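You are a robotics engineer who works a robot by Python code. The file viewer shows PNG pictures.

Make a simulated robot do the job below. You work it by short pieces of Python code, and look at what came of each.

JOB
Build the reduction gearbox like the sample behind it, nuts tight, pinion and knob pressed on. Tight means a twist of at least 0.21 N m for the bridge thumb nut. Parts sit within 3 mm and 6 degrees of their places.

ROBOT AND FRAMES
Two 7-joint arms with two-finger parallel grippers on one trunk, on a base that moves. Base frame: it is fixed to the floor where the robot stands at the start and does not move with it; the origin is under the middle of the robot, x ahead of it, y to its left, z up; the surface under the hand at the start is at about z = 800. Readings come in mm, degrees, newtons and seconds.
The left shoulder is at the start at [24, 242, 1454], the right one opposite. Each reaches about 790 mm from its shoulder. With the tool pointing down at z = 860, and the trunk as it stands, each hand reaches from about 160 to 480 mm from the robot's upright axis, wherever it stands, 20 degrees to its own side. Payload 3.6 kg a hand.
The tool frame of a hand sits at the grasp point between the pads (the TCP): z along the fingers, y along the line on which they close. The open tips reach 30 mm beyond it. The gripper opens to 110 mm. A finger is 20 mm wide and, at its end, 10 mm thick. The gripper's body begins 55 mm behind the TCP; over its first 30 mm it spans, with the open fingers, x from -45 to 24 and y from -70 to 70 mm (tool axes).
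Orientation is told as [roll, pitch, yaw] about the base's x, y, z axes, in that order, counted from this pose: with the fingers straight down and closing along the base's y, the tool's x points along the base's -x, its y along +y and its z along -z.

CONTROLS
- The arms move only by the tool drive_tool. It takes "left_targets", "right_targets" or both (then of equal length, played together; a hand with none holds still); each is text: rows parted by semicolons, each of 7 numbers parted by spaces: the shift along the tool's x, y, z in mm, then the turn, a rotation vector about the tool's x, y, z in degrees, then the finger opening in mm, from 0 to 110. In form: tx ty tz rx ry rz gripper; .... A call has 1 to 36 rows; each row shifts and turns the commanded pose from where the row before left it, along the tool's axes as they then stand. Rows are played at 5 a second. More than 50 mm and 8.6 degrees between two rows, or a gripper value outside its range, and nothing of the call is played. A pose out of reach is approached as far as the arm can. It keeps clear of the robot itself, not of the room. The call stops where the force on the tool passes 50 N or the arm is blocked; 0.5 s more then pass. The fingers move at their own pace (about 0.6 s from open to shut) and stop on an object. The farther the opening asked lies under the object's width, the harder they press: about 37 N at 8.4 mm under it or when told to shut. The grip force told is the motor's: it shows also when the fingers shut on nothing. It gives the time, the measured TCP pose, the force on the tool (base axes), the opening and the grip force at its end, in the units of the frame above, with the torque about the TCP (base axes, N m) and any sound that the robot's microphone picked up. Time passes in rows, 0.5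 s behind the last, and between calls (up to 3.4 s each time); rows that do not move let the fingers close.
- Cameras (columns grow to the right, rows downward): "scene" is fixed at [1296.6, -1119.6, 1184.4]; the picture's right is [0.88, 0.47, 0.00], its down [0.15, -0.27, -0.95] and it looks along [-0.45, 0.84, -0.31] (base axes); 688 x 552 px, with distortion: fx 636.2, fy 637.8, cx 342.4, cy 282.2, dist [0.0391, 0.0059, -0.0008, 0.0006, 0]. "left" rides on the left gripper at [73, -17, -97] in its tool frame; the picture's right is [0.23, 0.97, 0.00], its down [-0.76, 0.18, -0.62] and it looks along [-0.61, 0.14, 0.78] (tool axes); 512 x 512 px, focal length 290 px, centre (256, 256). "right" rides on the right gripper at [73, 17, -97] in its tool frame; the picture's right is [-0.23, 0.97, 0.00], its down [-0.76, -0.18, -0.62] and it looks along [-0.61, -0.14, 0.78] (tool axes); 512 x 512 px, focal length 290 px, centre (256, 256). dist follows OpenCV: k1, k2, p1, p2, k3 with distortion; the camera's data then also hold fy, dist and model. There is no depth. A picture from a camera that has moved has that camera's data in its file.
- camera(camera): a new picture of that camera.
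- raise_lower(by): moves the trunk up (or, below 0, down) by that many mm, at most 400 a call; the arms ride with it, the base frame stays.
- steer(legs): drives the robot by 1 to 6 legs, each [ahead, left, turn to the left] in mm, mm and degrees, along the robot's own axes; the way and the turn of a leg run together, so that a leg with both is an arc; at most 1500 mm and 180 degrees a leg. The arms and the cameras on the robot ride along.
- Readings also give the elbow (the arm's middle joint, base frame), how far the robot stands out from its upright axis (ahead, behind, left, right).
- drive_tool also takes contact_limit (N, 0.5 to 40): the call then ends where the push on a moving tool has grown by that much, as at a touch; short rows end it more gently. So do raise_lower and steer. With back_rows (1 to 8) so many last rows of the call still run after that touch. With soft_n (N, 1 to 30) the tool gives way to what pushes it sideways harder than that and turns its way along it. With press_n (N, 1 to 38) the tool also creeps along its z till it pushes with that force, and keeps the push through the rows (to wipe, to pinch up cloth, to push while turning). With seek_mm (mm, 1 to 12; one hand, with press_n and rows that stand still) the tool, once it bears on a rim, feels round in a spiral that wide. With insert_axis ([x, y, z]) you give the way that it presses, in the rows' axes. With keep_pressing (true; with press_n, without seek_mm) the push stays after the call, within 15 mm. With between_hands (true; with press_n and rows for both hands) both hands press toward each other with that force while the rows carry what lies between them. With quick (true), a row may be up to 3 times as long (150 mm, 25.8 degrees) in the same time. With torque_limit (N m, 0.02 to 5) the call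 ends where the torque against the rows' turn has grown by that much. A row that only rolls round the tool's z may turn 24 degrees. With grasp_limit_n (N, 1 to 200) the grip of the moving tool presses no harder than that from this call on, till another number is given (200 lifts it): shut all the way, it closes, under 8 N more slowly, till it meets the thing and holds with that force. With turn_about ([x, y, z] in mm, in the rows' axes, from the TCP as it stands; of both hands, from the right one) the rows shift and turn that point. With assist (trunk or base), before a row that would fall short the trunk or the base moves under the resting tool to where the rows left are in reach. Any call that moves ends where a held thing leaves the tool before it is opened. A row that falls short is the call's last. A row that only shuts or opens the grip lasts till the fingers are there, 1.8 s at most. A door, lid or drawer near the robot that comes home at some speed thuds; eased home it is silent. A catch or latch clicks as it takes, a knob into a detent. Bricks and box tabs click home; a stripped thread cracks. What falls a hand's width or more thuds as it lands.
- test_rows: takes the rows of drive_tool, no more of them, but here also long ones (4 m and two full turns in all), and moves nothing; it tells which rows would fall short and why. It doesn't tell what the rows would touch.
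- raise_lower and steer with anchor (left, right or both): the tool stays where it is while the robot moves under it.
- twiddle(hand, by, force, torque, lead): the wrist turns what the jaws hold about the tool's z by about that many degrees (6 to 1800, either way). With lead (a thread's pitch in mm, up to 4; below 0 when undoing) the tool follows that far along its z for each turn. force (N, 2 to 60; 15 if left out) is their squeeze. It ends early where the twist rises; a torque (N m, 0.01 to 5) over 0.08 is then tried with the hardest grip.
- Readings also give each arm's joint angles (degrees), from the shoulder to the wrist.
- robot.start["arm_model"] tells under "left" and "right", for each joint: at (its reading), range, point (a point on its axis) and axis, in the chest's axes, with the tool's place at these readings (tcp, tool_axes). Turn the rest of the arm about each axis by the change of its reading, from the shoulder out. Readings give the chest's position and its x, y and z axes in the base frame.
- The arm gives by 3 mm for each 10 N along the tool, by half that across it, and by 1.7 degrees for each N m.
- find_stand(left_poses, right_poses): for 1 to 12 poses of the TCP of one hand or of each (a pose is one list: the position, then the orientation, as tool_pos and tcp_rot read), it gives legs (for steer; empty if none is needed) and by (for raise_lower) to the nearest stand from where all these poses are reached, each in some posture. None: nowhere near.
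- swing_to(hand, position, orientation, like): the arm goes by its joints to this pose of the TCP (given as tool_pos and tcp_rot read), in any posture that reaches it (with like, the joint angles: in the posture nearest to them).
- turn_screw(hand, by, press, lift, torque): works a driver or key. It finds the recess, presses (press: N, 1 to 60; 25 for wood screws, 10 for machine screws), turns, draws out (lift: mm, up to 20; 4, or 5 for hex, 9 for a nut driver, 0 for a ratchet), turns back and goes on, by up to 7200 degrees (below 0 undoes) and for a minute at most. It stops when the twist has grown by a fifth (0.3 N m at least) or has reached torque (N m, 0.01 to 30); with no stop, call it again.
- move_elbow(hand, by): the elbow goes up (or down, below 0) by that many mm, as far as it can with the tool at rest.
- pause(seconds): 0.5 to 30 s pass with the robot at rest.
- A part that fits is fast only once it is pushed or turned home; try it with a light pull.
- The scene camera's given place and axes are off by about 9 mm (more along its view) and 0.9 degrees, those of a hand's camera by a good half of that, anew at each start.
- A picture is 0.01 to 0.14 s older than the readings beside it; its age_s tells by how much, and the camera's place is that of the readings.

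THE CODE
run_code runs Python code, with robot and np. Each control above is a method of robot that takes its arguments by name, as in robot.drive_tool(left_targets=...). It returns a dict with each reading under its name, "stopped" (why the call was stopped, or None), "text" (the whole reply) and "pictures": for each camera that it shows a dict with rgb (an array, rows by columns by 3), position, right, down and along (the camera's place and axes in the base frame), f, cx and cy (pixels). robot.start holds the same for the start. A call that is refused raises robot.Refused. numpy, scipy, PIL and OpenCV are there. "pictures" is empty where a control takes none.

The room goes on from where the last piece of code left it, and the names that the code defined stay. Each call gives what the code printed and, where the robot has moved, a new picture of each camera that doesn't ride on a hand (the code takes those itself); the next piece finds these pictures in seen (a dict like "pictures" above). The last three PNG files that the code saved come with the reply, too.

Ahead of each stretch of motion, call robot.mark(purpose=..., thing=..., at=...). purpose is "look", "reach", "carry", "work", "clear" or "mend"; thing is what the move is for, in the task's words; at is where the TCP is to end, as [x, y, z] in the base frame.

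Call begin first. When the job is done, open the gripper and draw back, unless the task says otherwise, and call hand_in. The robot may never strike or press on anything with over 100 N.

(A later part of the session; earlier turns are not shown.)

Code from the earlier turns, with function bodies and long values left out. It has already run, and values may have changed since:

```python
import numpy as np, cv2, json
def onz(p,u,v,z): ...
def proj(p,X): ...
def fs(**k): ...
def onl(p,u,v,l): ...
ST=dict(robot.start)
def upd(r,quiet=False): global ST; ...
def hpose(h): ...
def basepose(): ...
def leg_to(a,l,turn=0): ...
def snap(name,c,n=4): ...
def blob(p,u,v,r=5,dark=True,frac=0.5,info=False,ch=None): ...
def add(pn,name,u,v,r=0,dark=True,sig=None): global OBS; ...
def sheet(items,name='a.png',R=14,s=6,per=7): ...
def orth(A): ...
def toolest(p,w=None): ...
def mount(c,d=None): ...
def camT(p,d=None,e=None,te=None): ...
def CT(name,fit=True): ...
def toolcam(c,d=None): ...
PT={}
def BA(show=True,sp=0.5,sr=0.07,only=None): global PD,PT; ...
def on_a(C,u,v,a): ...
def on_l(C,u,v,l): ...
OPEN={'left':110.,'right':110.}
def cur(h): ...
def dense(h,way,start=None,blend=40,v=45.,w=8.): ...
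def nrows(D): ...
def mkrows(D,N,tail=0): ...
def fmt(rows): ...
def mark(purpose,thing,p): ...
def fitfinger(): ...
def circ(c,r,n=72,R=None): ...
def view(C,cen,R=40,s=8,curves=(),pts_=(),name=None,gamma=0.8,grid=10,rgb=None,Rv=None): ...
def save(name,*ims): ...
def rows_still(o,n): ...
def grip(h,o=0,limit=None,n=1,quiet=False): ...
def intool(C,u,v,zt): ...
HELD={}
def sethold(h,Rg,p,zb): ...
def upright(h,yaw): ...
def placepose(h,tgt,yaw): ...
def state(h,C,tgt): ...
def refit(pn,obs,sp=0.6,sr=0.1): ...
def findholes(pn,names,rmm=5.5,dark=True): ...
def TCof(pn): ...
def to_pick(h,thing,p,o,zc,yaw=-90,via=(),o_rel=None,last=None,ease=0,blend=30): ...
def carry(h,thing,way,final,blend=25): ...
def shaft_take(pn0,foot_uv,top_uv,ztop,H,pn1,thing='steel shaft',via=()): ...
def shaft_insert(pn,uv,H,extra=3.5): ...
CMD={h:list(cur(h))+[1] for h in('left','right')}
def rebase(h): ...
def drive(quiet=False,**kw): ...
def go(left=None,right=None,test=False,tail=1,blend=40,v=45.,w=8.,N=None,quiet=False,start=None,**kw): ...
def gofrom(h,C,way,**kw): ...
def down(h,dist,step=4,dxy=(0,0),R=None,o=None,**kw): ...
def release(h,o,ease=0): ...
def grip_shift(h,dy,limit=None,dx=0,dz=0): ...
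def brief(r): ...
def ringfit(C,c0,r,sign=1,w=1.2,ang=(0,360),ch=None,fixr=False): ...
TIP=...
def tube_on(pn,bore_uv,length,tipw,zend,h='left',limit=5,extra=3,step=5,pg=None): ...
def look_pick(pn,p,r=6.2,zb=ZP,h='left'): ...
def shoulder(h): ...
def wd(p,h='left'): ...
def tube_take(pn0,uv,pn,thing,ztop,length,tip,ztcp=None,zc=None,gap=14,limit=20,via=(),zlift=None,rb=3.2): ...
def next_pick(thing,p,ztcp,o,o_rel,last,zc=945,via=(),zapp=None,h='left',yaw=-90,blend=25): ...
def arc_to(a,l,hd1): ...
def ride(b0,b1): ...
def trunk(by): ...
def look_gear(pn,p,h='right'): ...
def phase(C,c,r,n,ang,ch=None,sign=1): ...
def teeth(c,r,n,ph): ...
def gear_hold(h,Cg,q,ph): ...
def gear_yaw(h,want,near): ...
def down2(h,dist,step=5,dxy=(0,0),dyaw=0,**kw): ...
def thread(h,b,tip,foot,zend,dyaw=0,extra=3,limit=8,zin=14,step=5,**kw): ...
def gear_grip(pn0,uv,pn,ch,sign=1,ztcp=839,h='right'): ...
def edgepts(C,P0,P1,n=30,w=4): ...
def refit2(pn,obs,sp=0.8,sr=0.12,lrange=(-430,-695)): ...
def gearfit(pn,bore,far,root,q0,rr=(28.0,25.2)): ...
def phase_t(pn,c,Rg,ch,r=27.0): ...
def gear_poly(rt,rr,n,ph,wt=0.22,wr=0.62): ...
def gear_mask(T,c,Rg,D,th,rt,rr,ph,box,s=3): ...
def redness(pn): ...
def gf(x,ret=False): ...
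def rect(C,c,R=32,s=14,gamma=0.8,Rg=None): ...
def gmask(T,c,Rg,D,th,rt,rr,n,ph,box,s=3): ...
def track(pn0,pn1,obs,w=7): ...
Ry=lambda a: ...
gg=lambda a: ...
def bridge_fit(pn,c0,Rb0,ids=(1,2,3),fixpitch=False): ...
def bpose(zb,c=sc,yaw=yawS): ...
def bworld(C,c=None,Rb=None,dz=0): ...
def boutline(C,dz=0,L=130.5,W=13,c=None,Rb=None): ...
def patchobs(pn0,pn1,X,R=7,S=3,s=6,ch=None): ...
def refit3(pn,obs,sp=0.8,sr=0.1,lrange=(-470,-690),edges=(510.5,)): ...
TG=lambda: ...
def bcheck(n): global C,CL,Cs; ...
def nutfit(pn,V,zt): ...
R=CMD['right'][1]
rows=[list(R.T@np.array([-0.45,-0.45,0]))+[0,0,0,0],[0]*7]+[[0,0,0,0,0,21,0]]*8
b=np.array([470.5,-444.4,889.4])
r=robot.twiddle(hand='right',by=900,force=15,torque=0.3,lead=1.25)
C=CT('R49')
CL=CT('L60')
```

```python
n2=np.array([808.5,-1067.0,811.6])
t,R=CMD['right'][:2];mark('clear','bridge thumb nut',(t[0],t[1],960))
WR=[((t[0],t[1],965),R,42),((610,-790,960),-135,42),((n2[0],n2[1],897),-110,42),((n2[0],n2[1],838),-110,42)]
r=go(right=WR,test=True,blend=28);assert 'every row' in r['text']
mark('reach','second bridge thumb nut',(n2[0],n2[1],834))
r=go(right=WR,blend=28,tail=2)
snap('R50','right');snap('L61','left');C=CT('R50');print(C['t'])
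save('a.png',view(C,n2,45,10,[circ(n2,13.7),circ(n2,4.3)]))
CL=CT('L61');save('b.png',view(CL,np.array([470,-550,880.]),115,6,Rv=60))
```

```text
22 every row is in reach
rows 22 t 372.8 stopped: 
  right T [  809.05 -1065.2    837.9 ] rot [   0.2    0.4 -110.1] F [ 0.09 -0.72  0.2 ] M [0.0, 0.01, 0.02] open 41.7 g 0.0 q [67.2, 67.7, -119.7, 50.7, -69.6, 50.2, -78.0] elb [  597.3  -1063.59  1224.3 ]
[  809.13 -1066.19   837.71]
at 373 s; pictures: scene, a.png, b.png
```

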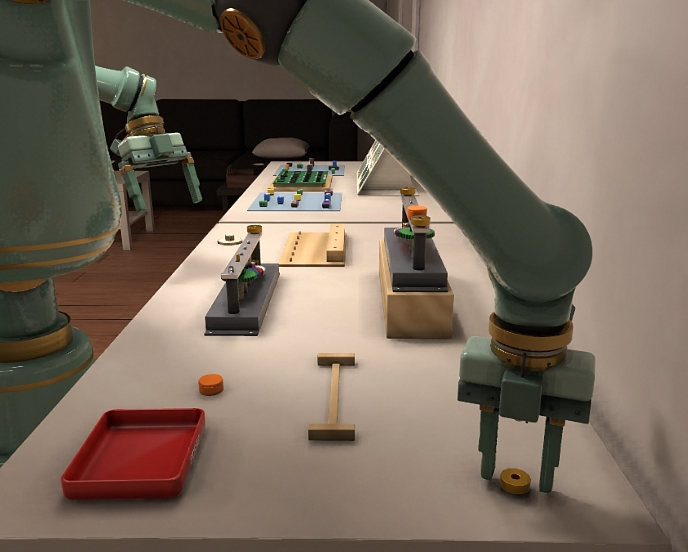

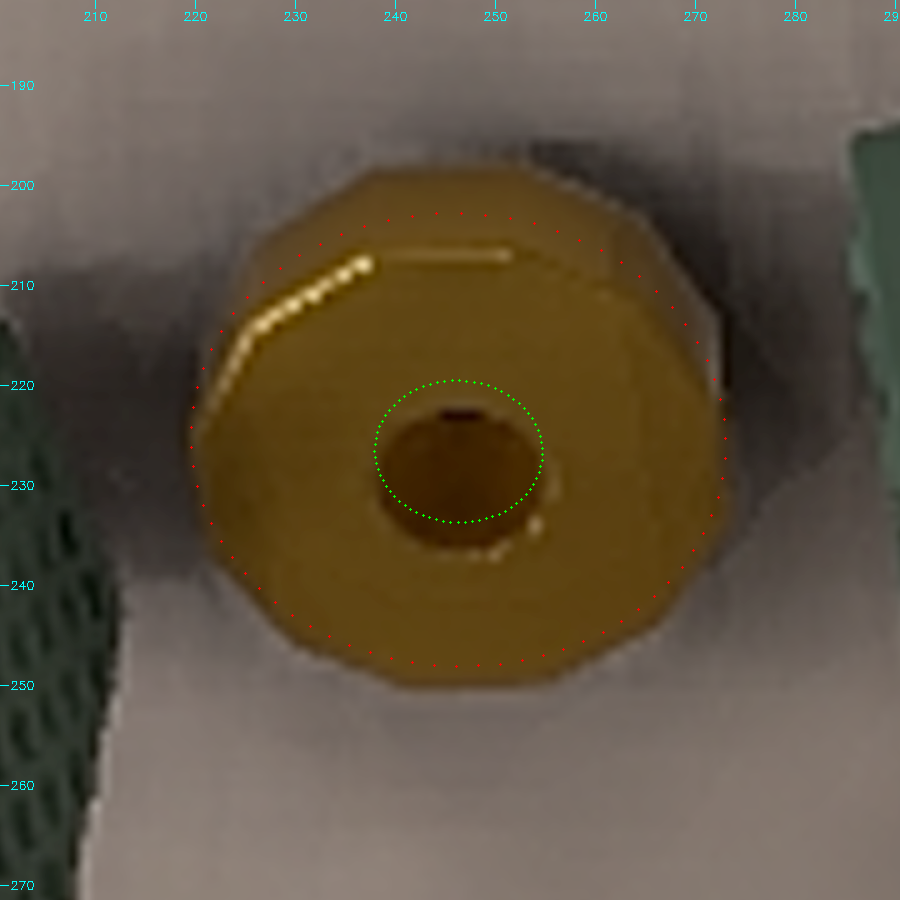

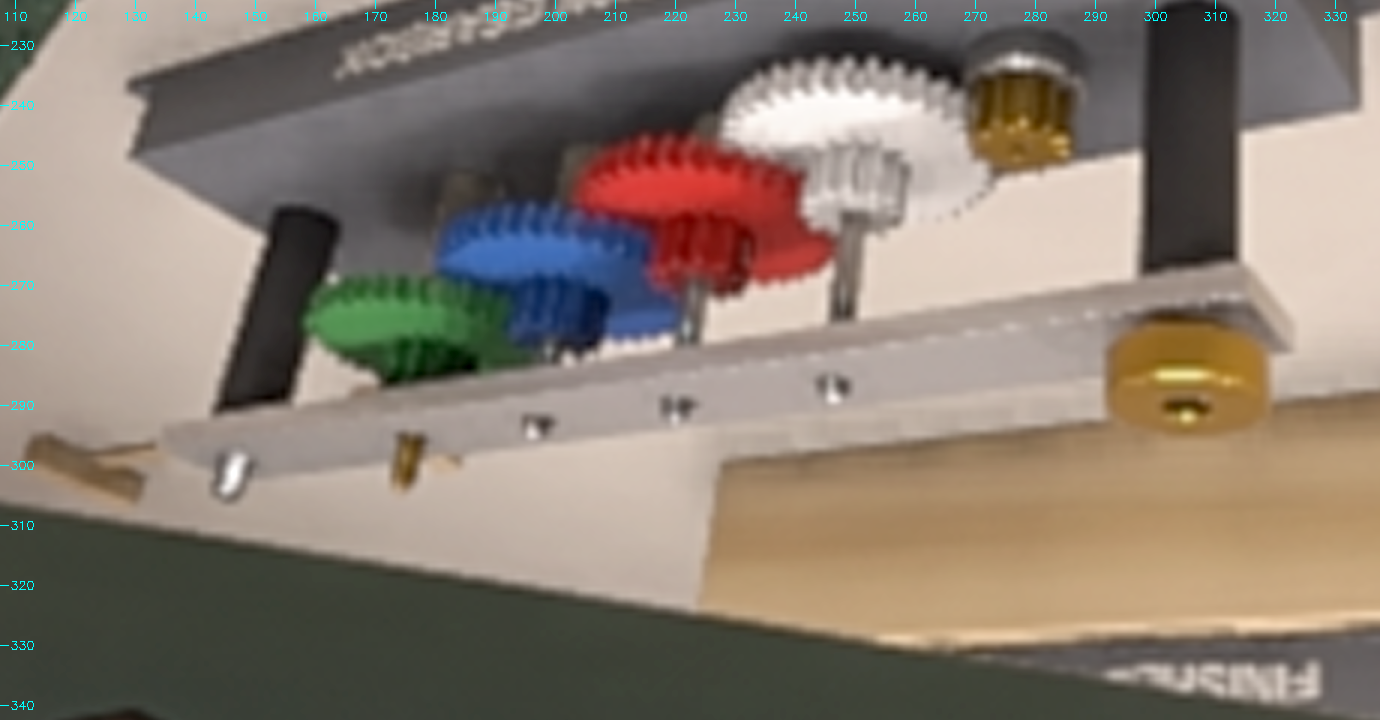

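```python
T=TCof('R50');zt=C['t'][2]-811.6;q=ringfit(T,onz(T,246.6,229.5,zt),4.4,sign=1,w=0.9);print(q);q=q[0]
dz=C['t'][2]-834.3
r=drive(right_targets=fmt([[q[0]/2,q[1]/2,dz/2,0,0,0,42],[q[0]/2-0.1,q[1]/2,dz/2,0,0,0,38],[0]*6+[36],[0]*7,[0]*7]))
snap('R51g','right');Cg=CT('R51g');T=TCof('R51g');zt=Cg['t'][2]-811.6;print(Cg['t'],zt)
q=ringfit(T,(0,0,zt),4.5,sign=1,w=0.9);print(q)
save('a.png',view(T,q[0],40,11,[circ(q[0],4.5),circ(q[0],13.5)]))
```

```text
(array([-2.87, -0.75, 26.11]), 4.36, 0.07, 48)
t 374.3 stopped: 
  right T [  808.1  -1068.87   834.6 ] rot [   0.1    0.4 -110.1] F [-0.22  0.67  0.2 ] M [0.03, -0.01, 0.02] open 25.0 g 36.9 q [66.1, 67.5, -119.2, 49.8, -68.6, 50.0, -79.1] elb [  596.99 -1062.42  1224.1 ]
[  808.49 -1069.11   834.2 ] 22.604149965343254
(array([ 1.07,  0.01, 22.6 ]), 4.38, 0.07, 48)
at 374 s; pictures: scene, a.png
```

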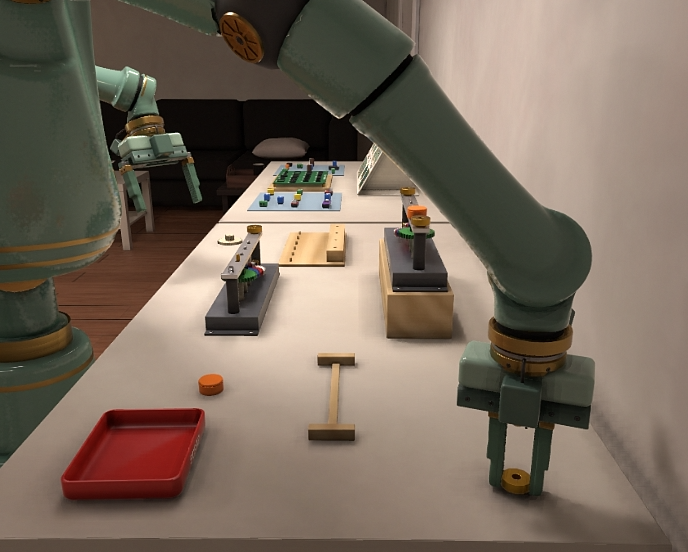

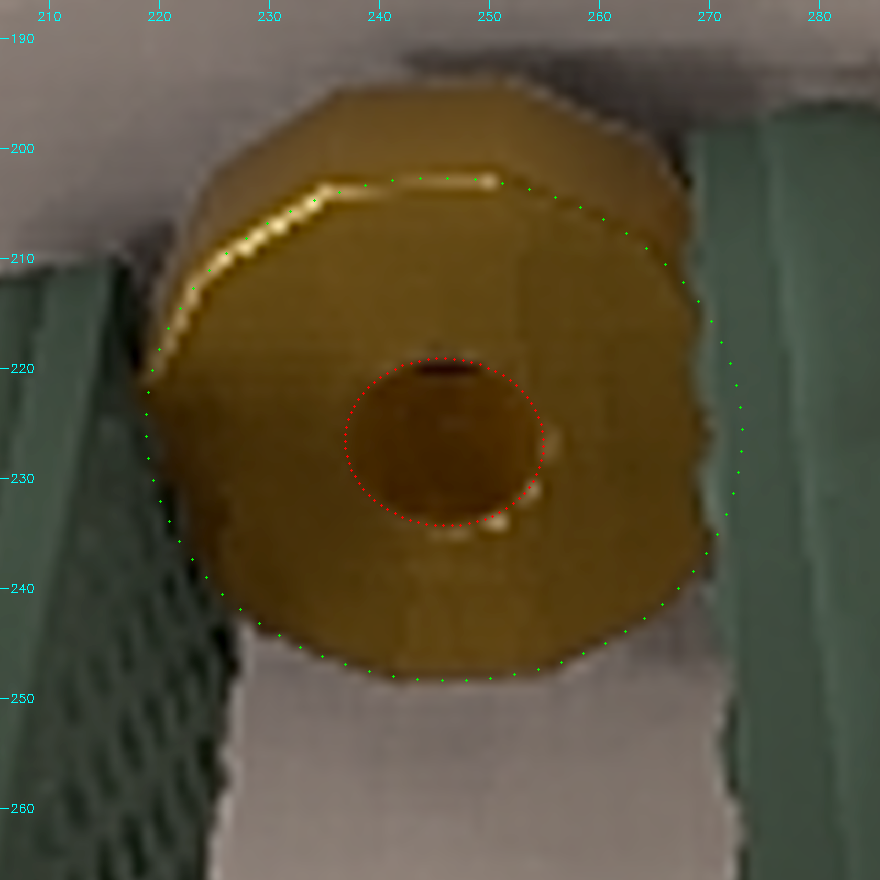

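```python
sethold('right',Cg['R'],q[0]-[0.1,0,0],Cg['t'][2]-800);print(HELD['right'])
pN,RN=placepose('right',PT['st2']+[0,0,6],-90);print(pN)
t,R=CMD['right'][:2]
WR=[((t[0],t[1],890),R,0),((640,-875,960),-98,0),((pN[0],pN[1],978),RN,0),(pN,RN,0)]
r=go(right=WR,test=True,blend=28);assert 'every row' in r['text']
mark('carry','second bridge thumb nut',pN)
r=go(right=WR,blend=28,tail=2)
snap('R52','right');snap('L62','left');snap('S13','scene');C=CT('R52');b=state('right',C,PT['st2'])
save('a.png',view(C,(250,170),165,3,[],[PT['bc3'],PT['bc4'],PT['st2'],TIP[3],TIP[4]]))
CL=CT('L62');Cs=CT('S13');save('b.png',view(CL,PT['st2'],22,14,[circ(b+[0,0,11.6],13.7),circ(b+[0,0,2.5],13.7)],[PT['st2']]),view(Cs,PT['st2'],22,14,[circ(b+[0,0,11.6],13.7),circ(b+[0,0,2.5],13.7)],[PT['st2']]))
```

```text
{'d': array([-0.01, -0.  ,  1.  ]), 'b': array([ 0.91, -0.  , 34.2 ])}
[ 470.98 -680.39  938.12]
16 every row is in reach
rows 16 t 378.0 stopped: 
  right T [ 469.89 -682.39  938.7 ] rot [ -0.2   0.3 -89.9] F [ 0.04  0.09 -0.4 ] M [0.01, 0.02, 0.03] open 25.2 g 37.1 q [79.5, 37.0, -114.4, 130.9, -146.9, 87.5, 19.3] elb [ 642.33 -893.04 1225.6 ]
bottom [ 469.68 -680.94  903.91] err [-1.33, -1.64] tilt [-0.26, -0.02]
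at 378 s; pictures: scene, a.png, b.png
```

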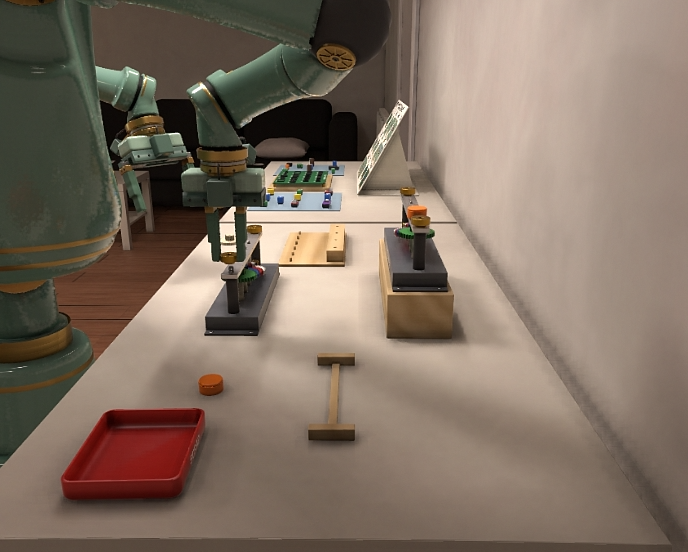

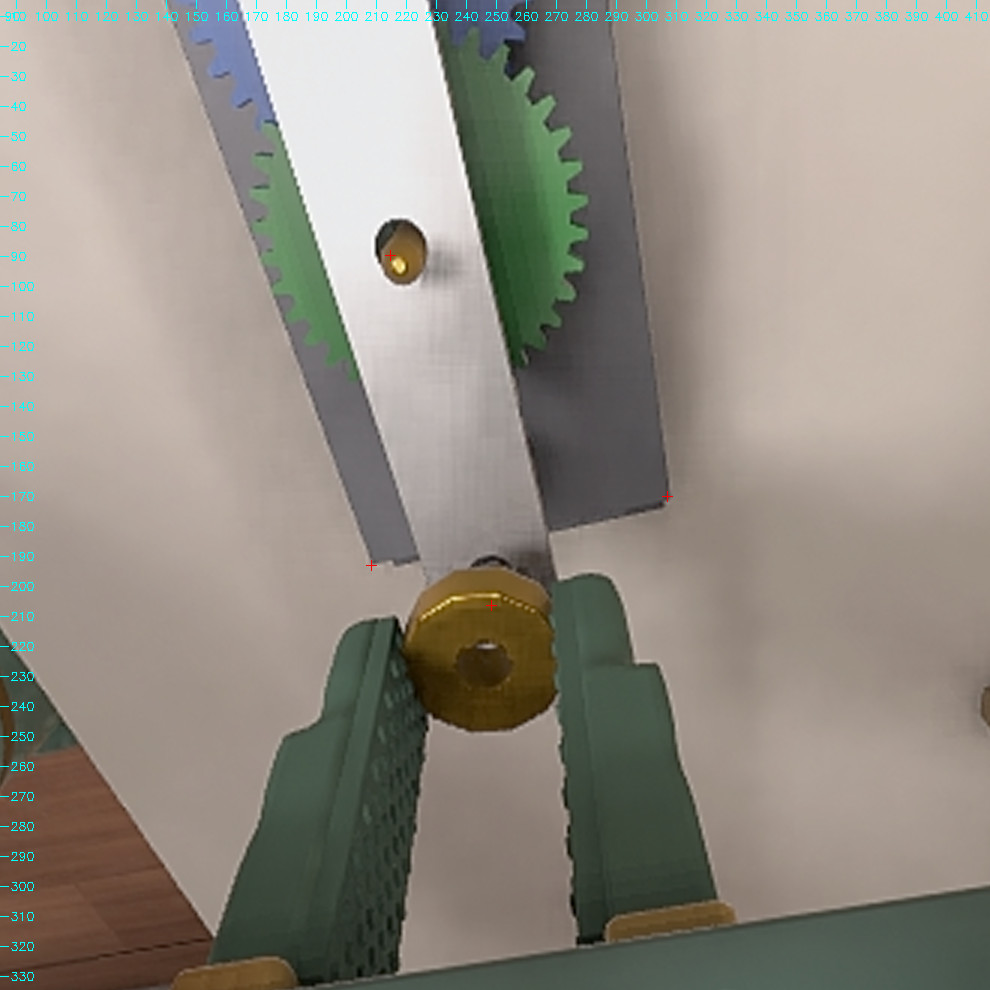

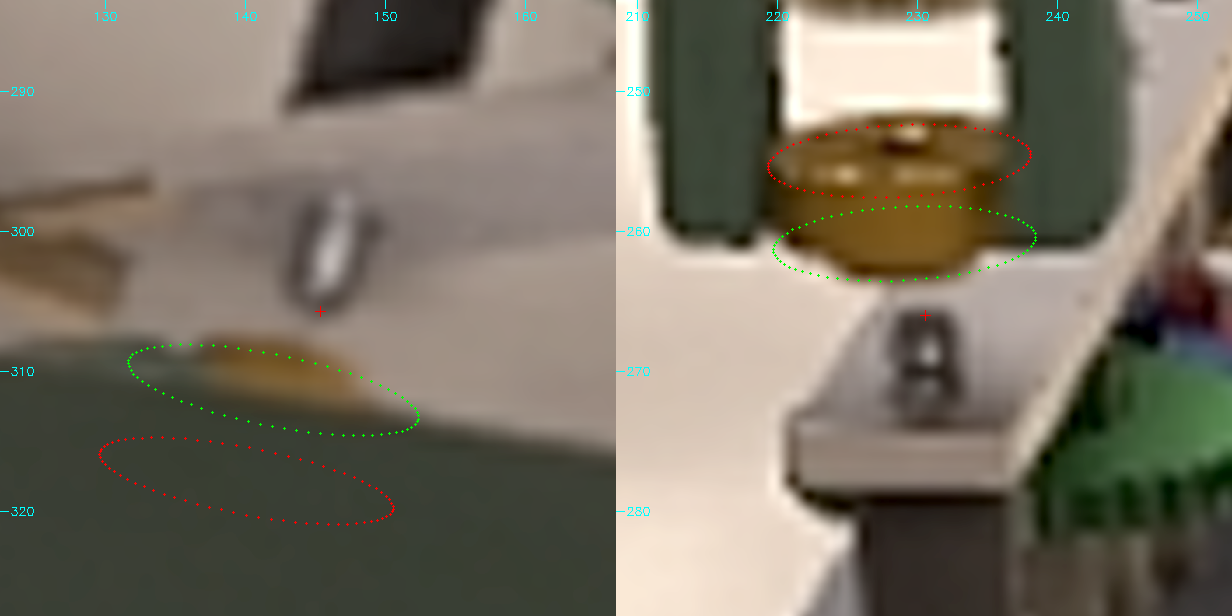

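```python
save('a.png',view(C,(210,192),10,20,[],[PT['bc3']]),view(C,(305,171),10,20,[],[PT['bc4']]),view(C,(248,194),14,14,[circ([471.3,-679.05,889.4],4.6)]),view(C,(218,88),16,12,[circ([471.1,-623.05,889.4],3.85)]))
for pn in('R34','R31','R33','R28'):
    C_=CT(pn);print(pn,proj(C_,PT['bc3']),proj(C_,PT['bc4']))
print(onz(CT('R34'),222.8,240.5,825.3),onz(CT('R28'),244.2,288.5,825.3),onz(CT('R31'),309.4,229.8,825.3),onz(CT('R37'),320.3,283.7,825.3))
```

```text
R34 [223.39 240.82] [306.99 223.79]
R31 [227.36 243.71] [310.   229.33]
R33 [215.01 274.05] [312.45 261.6 ]
R28 [244.55 288.35] [317.42 274.87]
[ 431.09 -698.21  825.3 ] [ 431.08 -698.61  825.3 ] [ 510.07 -697.65  825.3 ] [ 510.21 -697.59  825.3 ]
at 378 s; pictures: a.png
```

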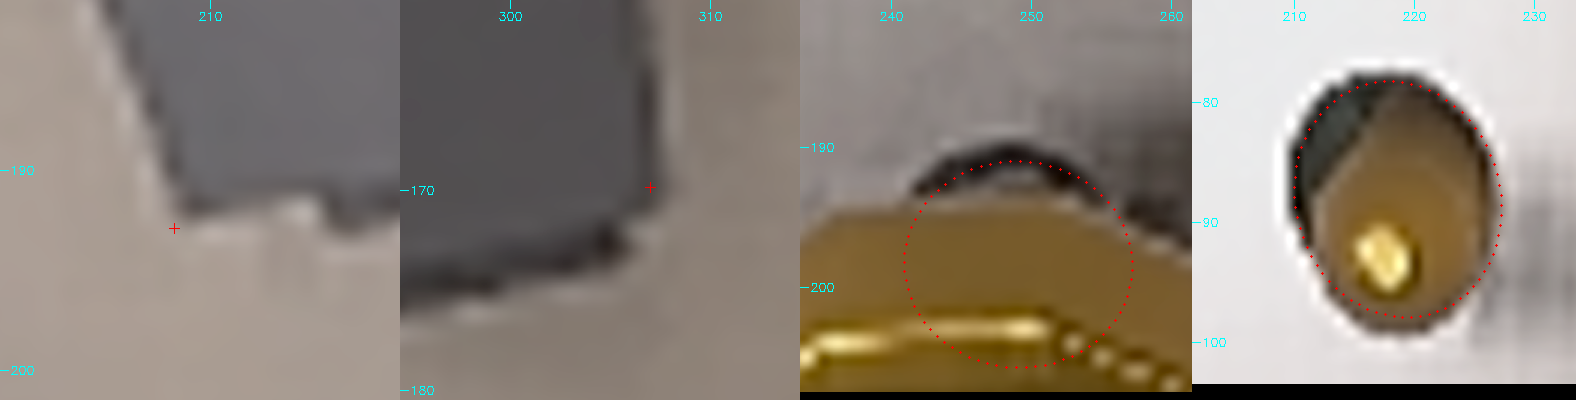

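```python
obsN=[(np.array([430.85,-698.4,825.3]),(208.6,192.6)),(np.array([510.4,-697.9,825.3]),(307.7,171.1)),(np.array([471.1,-623.05,889.4]),tuple(proj(C,np.array([471.1,-623.05,889.4]))+[-0.3,-0.4]))]
C=refit3('R52',obsN,lrange=(-600,-695),edges=(430.7,510.5));b=state('right',C,PT['st2'])
d=(PT['st2']-b)[:2]
mark('carry','second bridge thumb nut',(471,-680.3,928))
r=down2('right',13,1.6,dxy=d*0.85,contact_limit=4)
snap('R53','right');snap('L63','left');snap('S14','scene');C=refit3('R53',track('R52','R53',obsN,4),lrange=(-600,-695),edges=(430.7,510.5));b=state('right',C,PT['st2'])
CL=CT('L63');Cs=CT('S14');save('b.png',view(CL,PT['st2'],22,14,[circ(b+[0,0,11.6],13.7),circ(b+[0,0,2.5],13.7)],[PT['st2']]),view(Cs,PT['st2'],22,14,[circ(b+[0,0,11.6],13.7),circ(b+[0,0,2.5],13.7)],[PT['st2']]))
```

```text
R52 pose corr [-0.16, -0.1, -0.08, 0.12, 0.33, -0.07] res px [-0.3, -0.1, 0.2, -0.7, 1.1, 0.2] edges [60, 17]
bottom [ 469.32 -680.97  903.83] err [-1.69, -1.67] tilt [-0.59, 0.09]
t 380.1 stopped: stopped in row 8 (right hand): the force on the tool changed by as much as was asked; the 
  right T [ 470.75 -679.58  933.6 ] rot [ -0.2   0.3 -89.9] F [-0.63 -0.8   0.2 ] M [-0.05, 0.06, 0.01] open 25.2 g 37.0 q [78.7, 36.7, -114.6, 129.6, -147.2, 86.8, 19.0] elb [ 642.7  -889.86 1220.1 ]
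R53 pose corr [1.21, -0.13, -1.46, 0.05, 0.23, -0.09] res px [-0.3, -0.0, 0.1, -0.4, 1.6, 0.0] edges [59, 35]
bottom [ 471.12 -679.21  897.56] err [0.1, 0.09] tilt [-0.51, 0.02]
at 380 s; pictures: scene, b.png
```

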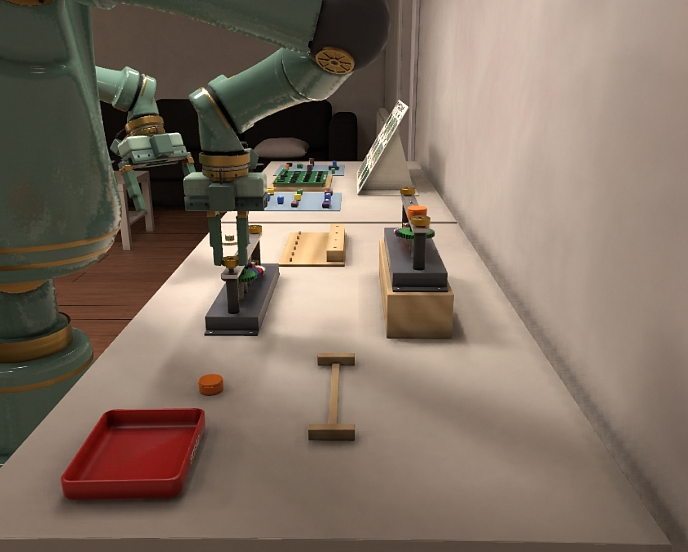

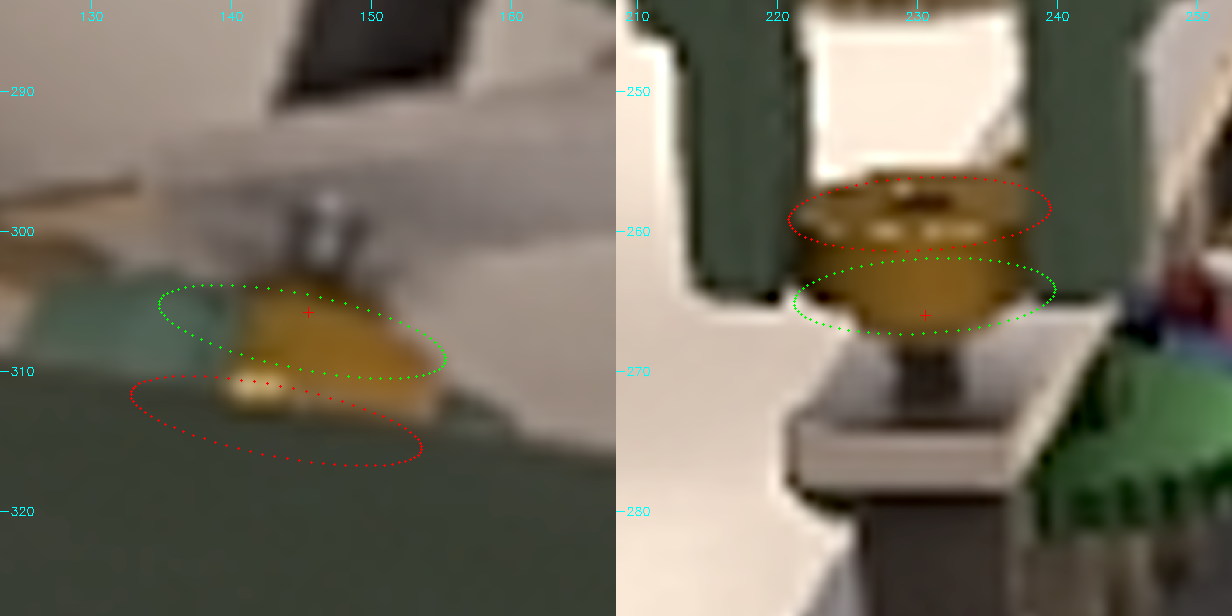

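```python
print([l for l in r['text'].split('\n') if 'allow' in l])
mark('work','second bridge thumb nut',(471,-679,927.5))
rows=[[0]*7]*2+[[0,0,0,0,0,21,0]]*7
r=drive(right_targets=fmt(rows),press_n=5,torque_limit=0.15,turn_about=[0.9,0,34])
print([l for l in r['text'].split('\n') if 'sound' in l or 'allow' in l or 'stop' in l or 'press' in l])
snap('R54','right');snap('L64','left');snap('S15','scene');C=CT('R54');b=state('right',C,PT['st2'])
save('a.png',view(C,(250,190),130,4))
CL=CT('L64');Cs=CT('S15');save('b.png',view(CL,PT['st2'],22,14,[circ(b+[0,0,11.6],13.7),circ(b+[0,0,2.5],13.7)],[PT['st2']]),view(Cs,PT['st2'],22,14,[circ(b+[0,0,11.6],13.7),circ(b+[0,0,2.5],13.7)],[PT['st2']]))
```

```text
["right joints allow a turn about the tool's z of: [170.0, -220.0]"]
t 382.3 stopped: 
  right T [ 470.88 -678.86  929.  ] rot [  0.    0.  123.2] F [-2.65 -3.03  3.6 ] M [-0.03, -0.01, 0.07] open 25.2 g 36.9 q [52.9, 39.9, -87.2, 128.7, -165.0, 110.8, 142.8] elb [ 602.12 -935.16 1134.  ]
["right joints allow a turn about the tool's z of: [20.0, -360.0]"]
bottom [ 470.79 -679.59  894.21] err [-0.22, -0.29] tilt [-0.12, 0.35]
at 382 s; pictures: scene, a.png, b.png
```

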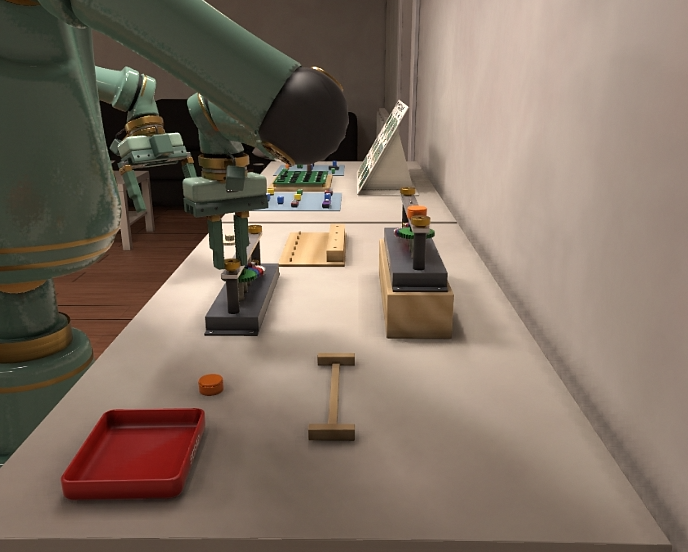

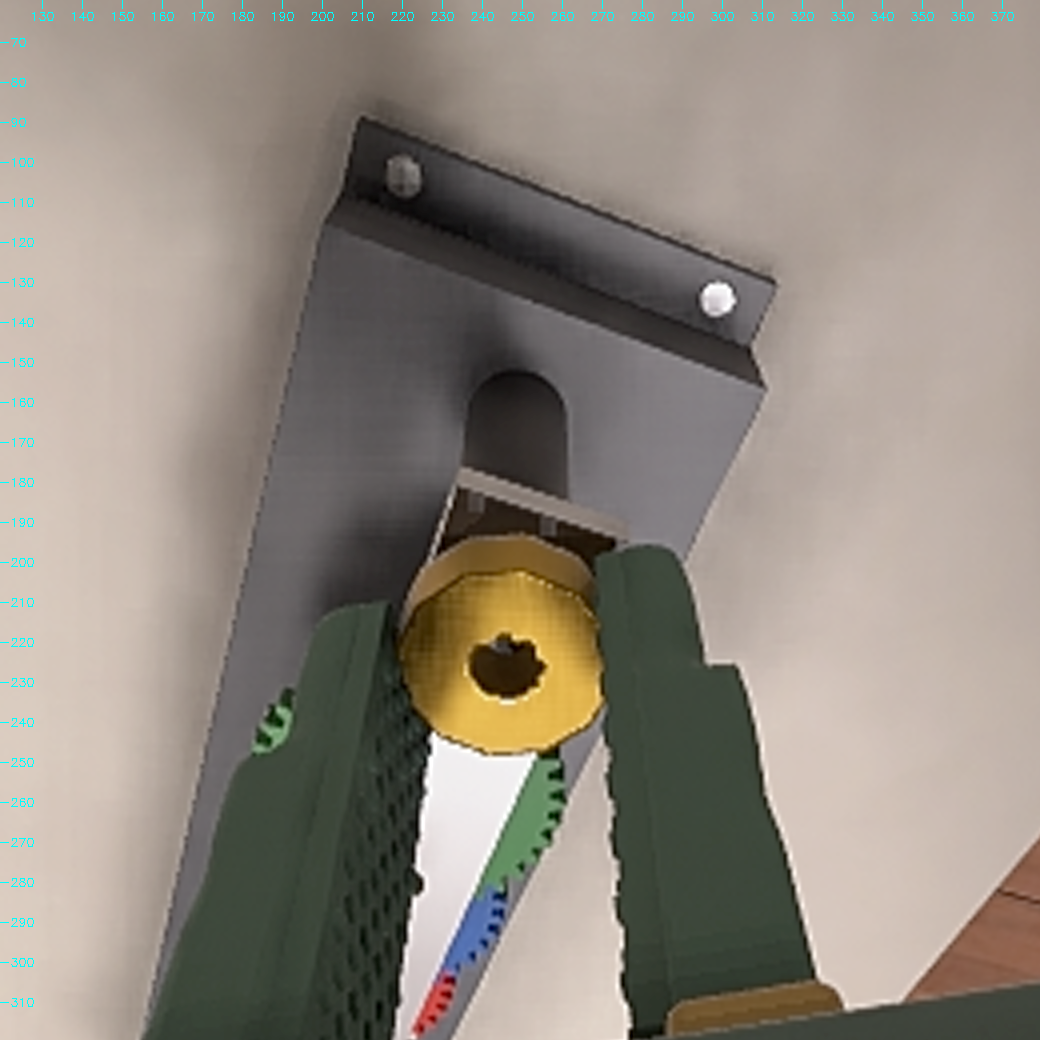

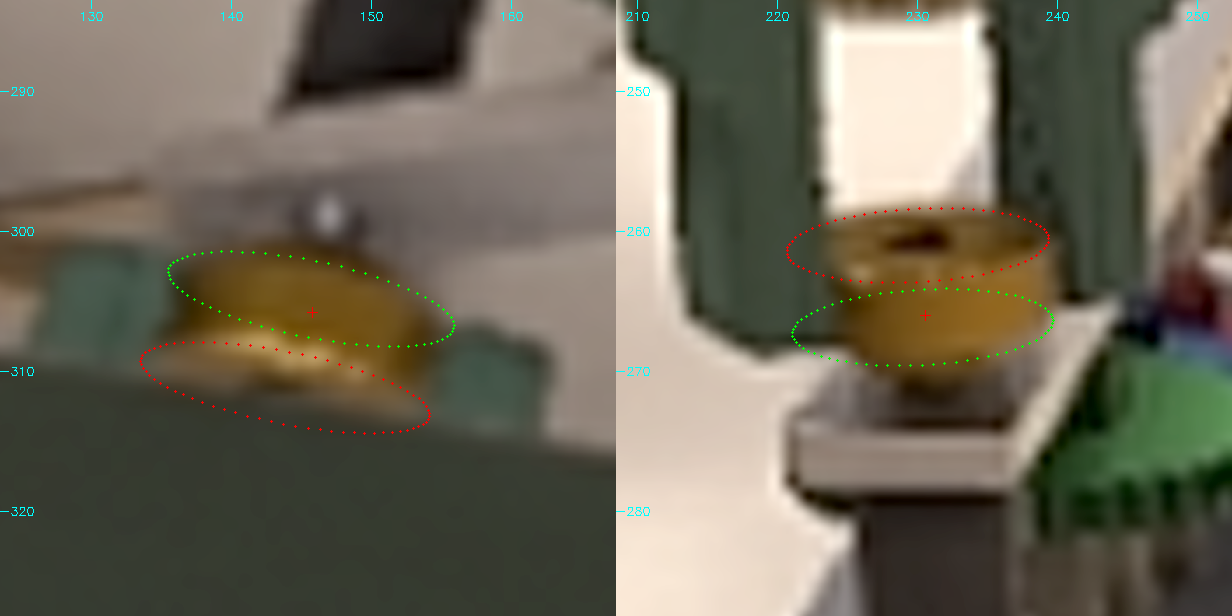

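```python
R=CMD['right'][1]
rows=[list(R.T@np.array([0.1,-1.1,0.6]))+[0,0,0,36]]+[[0,0,0,0,0,-22.5,36]]*8
r=drive(right_targets=fmt(rows))
snap('R55','right');C=CT('R55');T=TCof('R55');q=ringfit(T,(0,0,C['t'][2]-905.8),4.4,sign=1,w=1.2);print(q,C['t'])
save('a.png',view(T,q[0],60,7,[circ(q[0],4.4),circ(q[0],13.5)]))
```

```text
t 384.6 stopped: 
  right T [ 471.73 -678.95  926.8 ] rot [  0.2   0.3 -56.7] F [ 0.14  0.72 -0.3 ] M [-0.05, -0.03, 0.0] open 36.0 g 0.0 q [91.8, 29.0, -129.9, 128.8, -139.8, 71.0, -0.2] elb [ 648.62 -844.04 1273.3 ]
(array([-0.78, -1.08, 21.24]), 4.42, 0.18, 48) [ 471.66 -679.18  927.04]
at 385 s; pictures: scene, a.png
```

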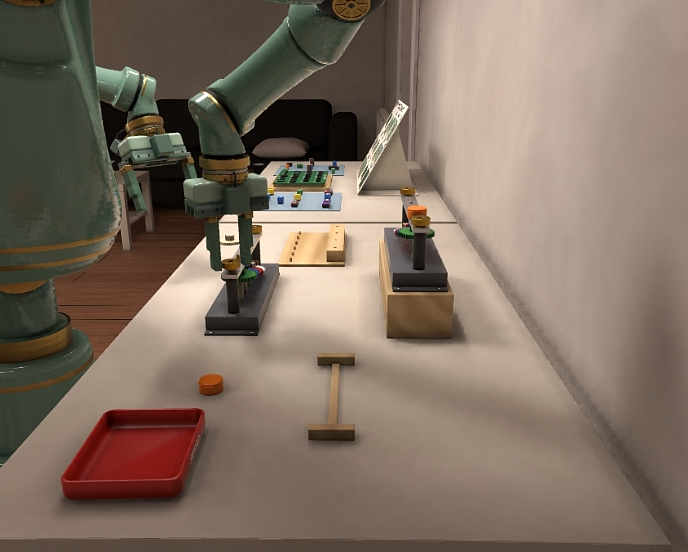

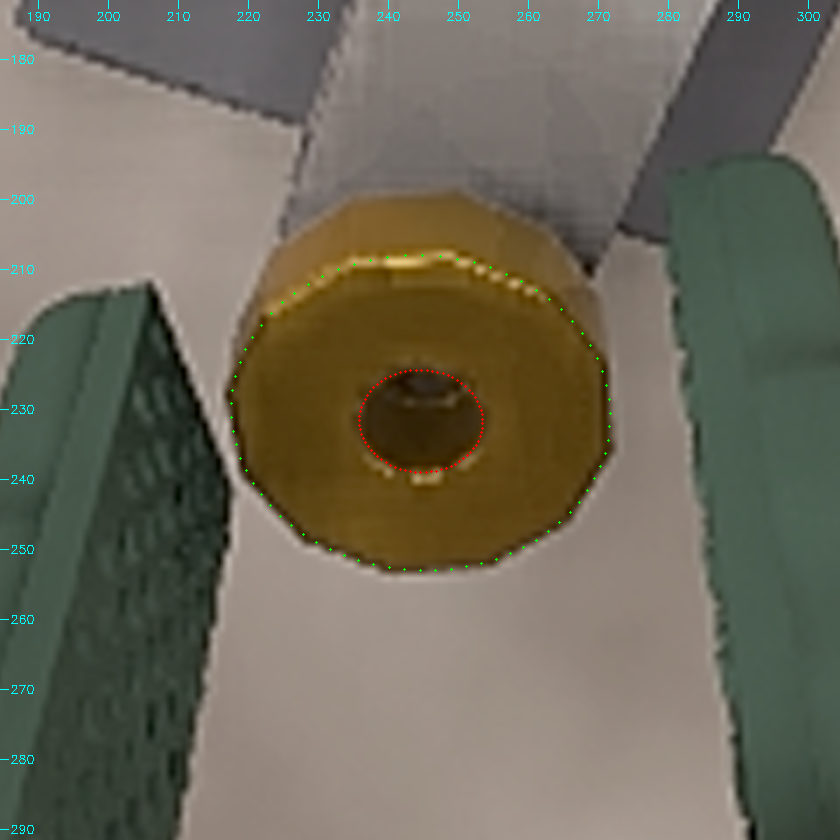

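```python
r=drive(True,right_targets=fmt([[-0.5,-0.7,-0.4,0,0,0,31]]))
r=robot.twiddle(hand='right',by=1700,force=15,torque=0.3,lead=1.25);upd(r)
rebase('right');OPEN['right']=ST['right_opening']
snap('R56','right');snap('L65','left');snap('S16','scene');C=CT('R56');print(C['t'])
b=np.array([471,-679.3,889.4])
save('a.png',view(C,(250,190),130,4))
CL=CT('L65');Cs=CT('S16');save('b.png',view(CL,PT['st2'],22,14,[circ(b+[0,0,11.6],13.7),circ(b+[0,0,2.5],13.7)],[PT['st2']]),view(Cs,PT['st2'],22,14,[circ(b+[0,0,11.6],13.7),circ(b+[0,0,2.5],13.7)],[PT['st2']]))
```

```text
t 453.0 stopped: 
  right T [ 471.28 -680.07  922.  ] rot [ -0.2   0.2 122.4] F [ 0.04 -0.13  0.7 ] M [0.0, 0.02, 0.0] open 39.5 g 0.0 q [54.9, 39.9, -90.6, 128.2, -163.8, 107.9, 146.3] elb [ 609.46 -933.7  1137.  ]
  extra {'fingers rolled': 1260.0, 'strokes': 8}
[ 470.84 -679.86  922.03]
at 453 s; pictures: scene, a.png, b.png
```

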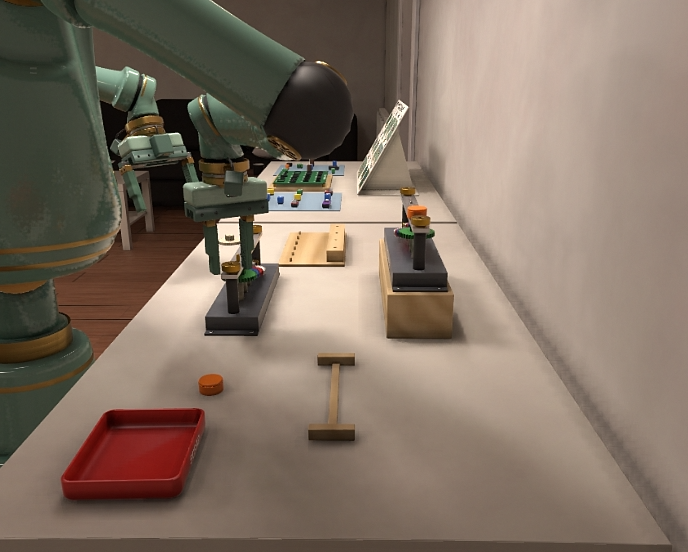

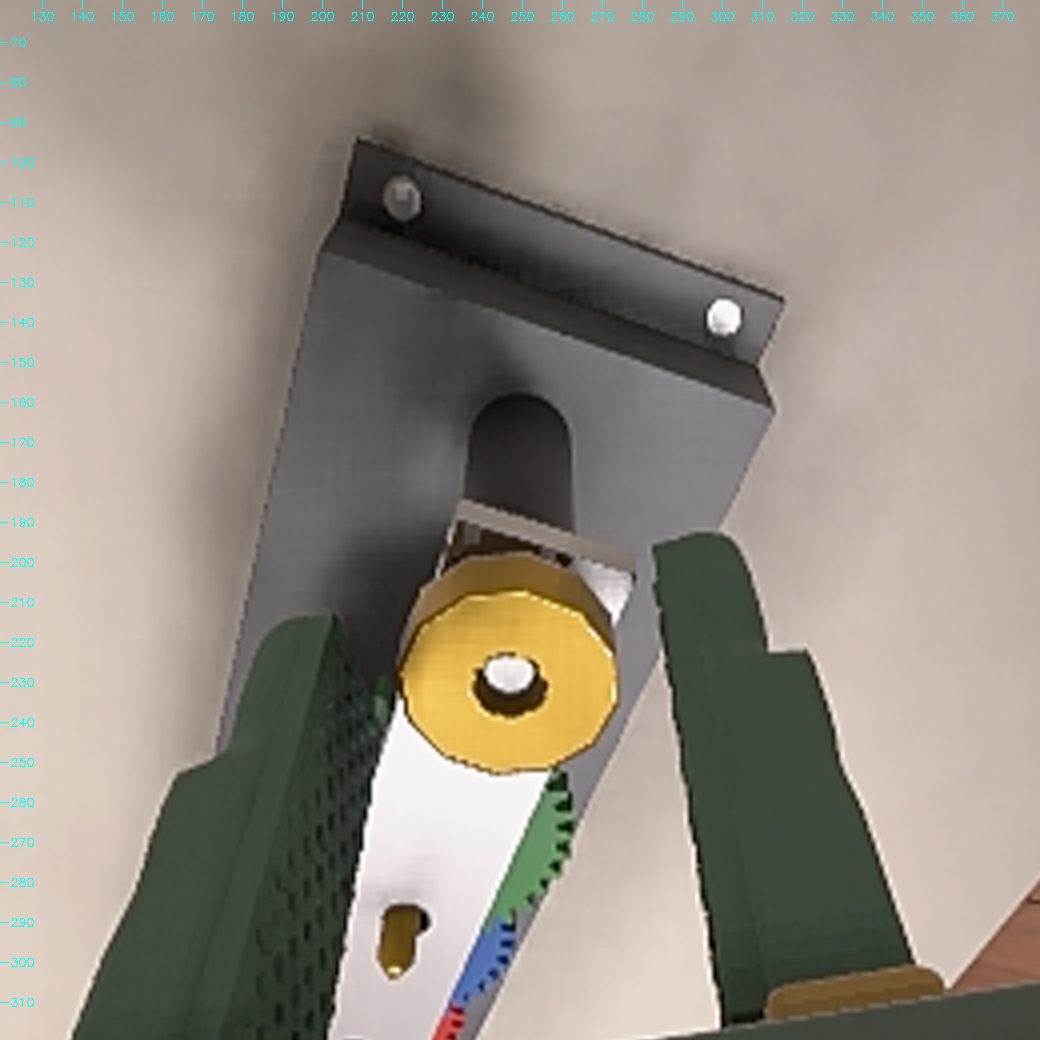

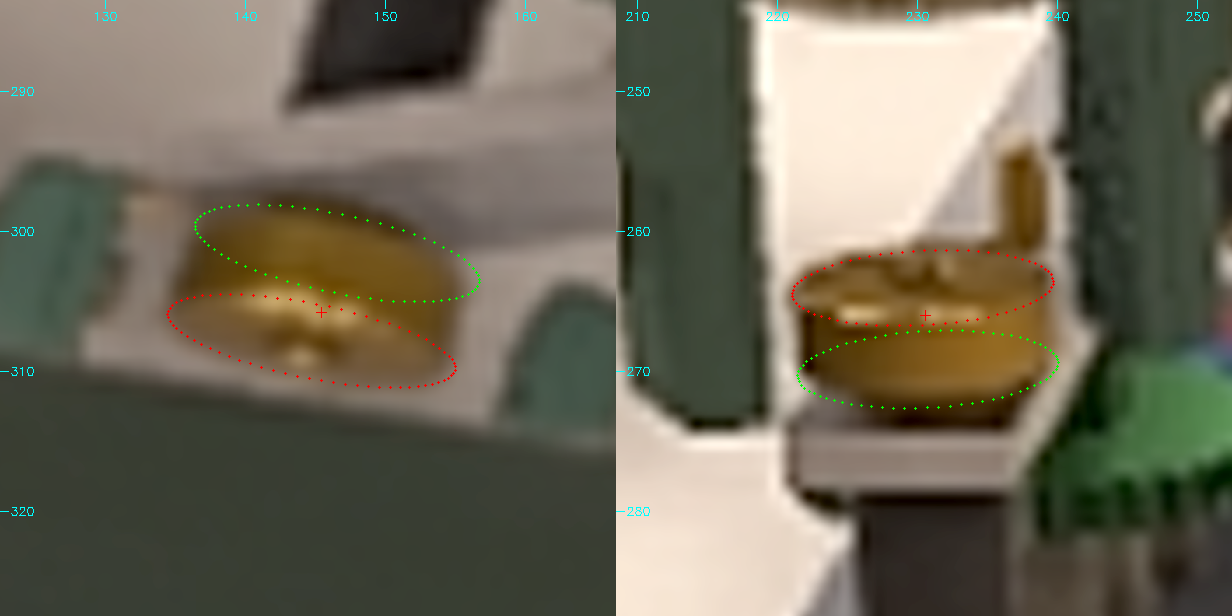

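```python
r=robot.twiddle(hand='right',by=540,force=15,torque=0.3,lead=1.25);upd(r)
rebase('right');OPEN['right']=ST['right_opening']
snap('R57','right');snap('L66','left');snap('S17','scene');C=CT('R57');print(C['t'])
save('a.png',view(C,(250,190),130,4))
CL=CT('L66');Cs=CT('S17');save('b.png',view(CL,PT['st2'],22,14,[circ(b+[0,0,11.6],13.7),circ(b+[0,0,2.5],13.7)],[PT['st2']]),view(Cs,PT['st2'],22,14,[circ(b+[0,0,11.6],13.7),circ(b+[0,0,2.5],13.7)],[PT['st2']]))
```

```text
t 496.8 stopped: the twist at the wrist rose to the torque asked for
  right T [ 472.   -679.09  922.7 ] rot [   0.8   -0.3 -128. ] F [ 0.58 -0.4   0.5 ] M [0.0, 0.0, 0.0] open 40.0 g 0.0 q [71.8, 37.3, -108.5, 128.0, -151.9, 93.4, 51.7] elb [ 633.06 -900.12 1191.3 ]
  extra {'fingers rolled': 426.0, 'strokes': 5}
[ 471.63 -679.06  922.66]
at 497 s; pictures: scene, a.png, b.png
```

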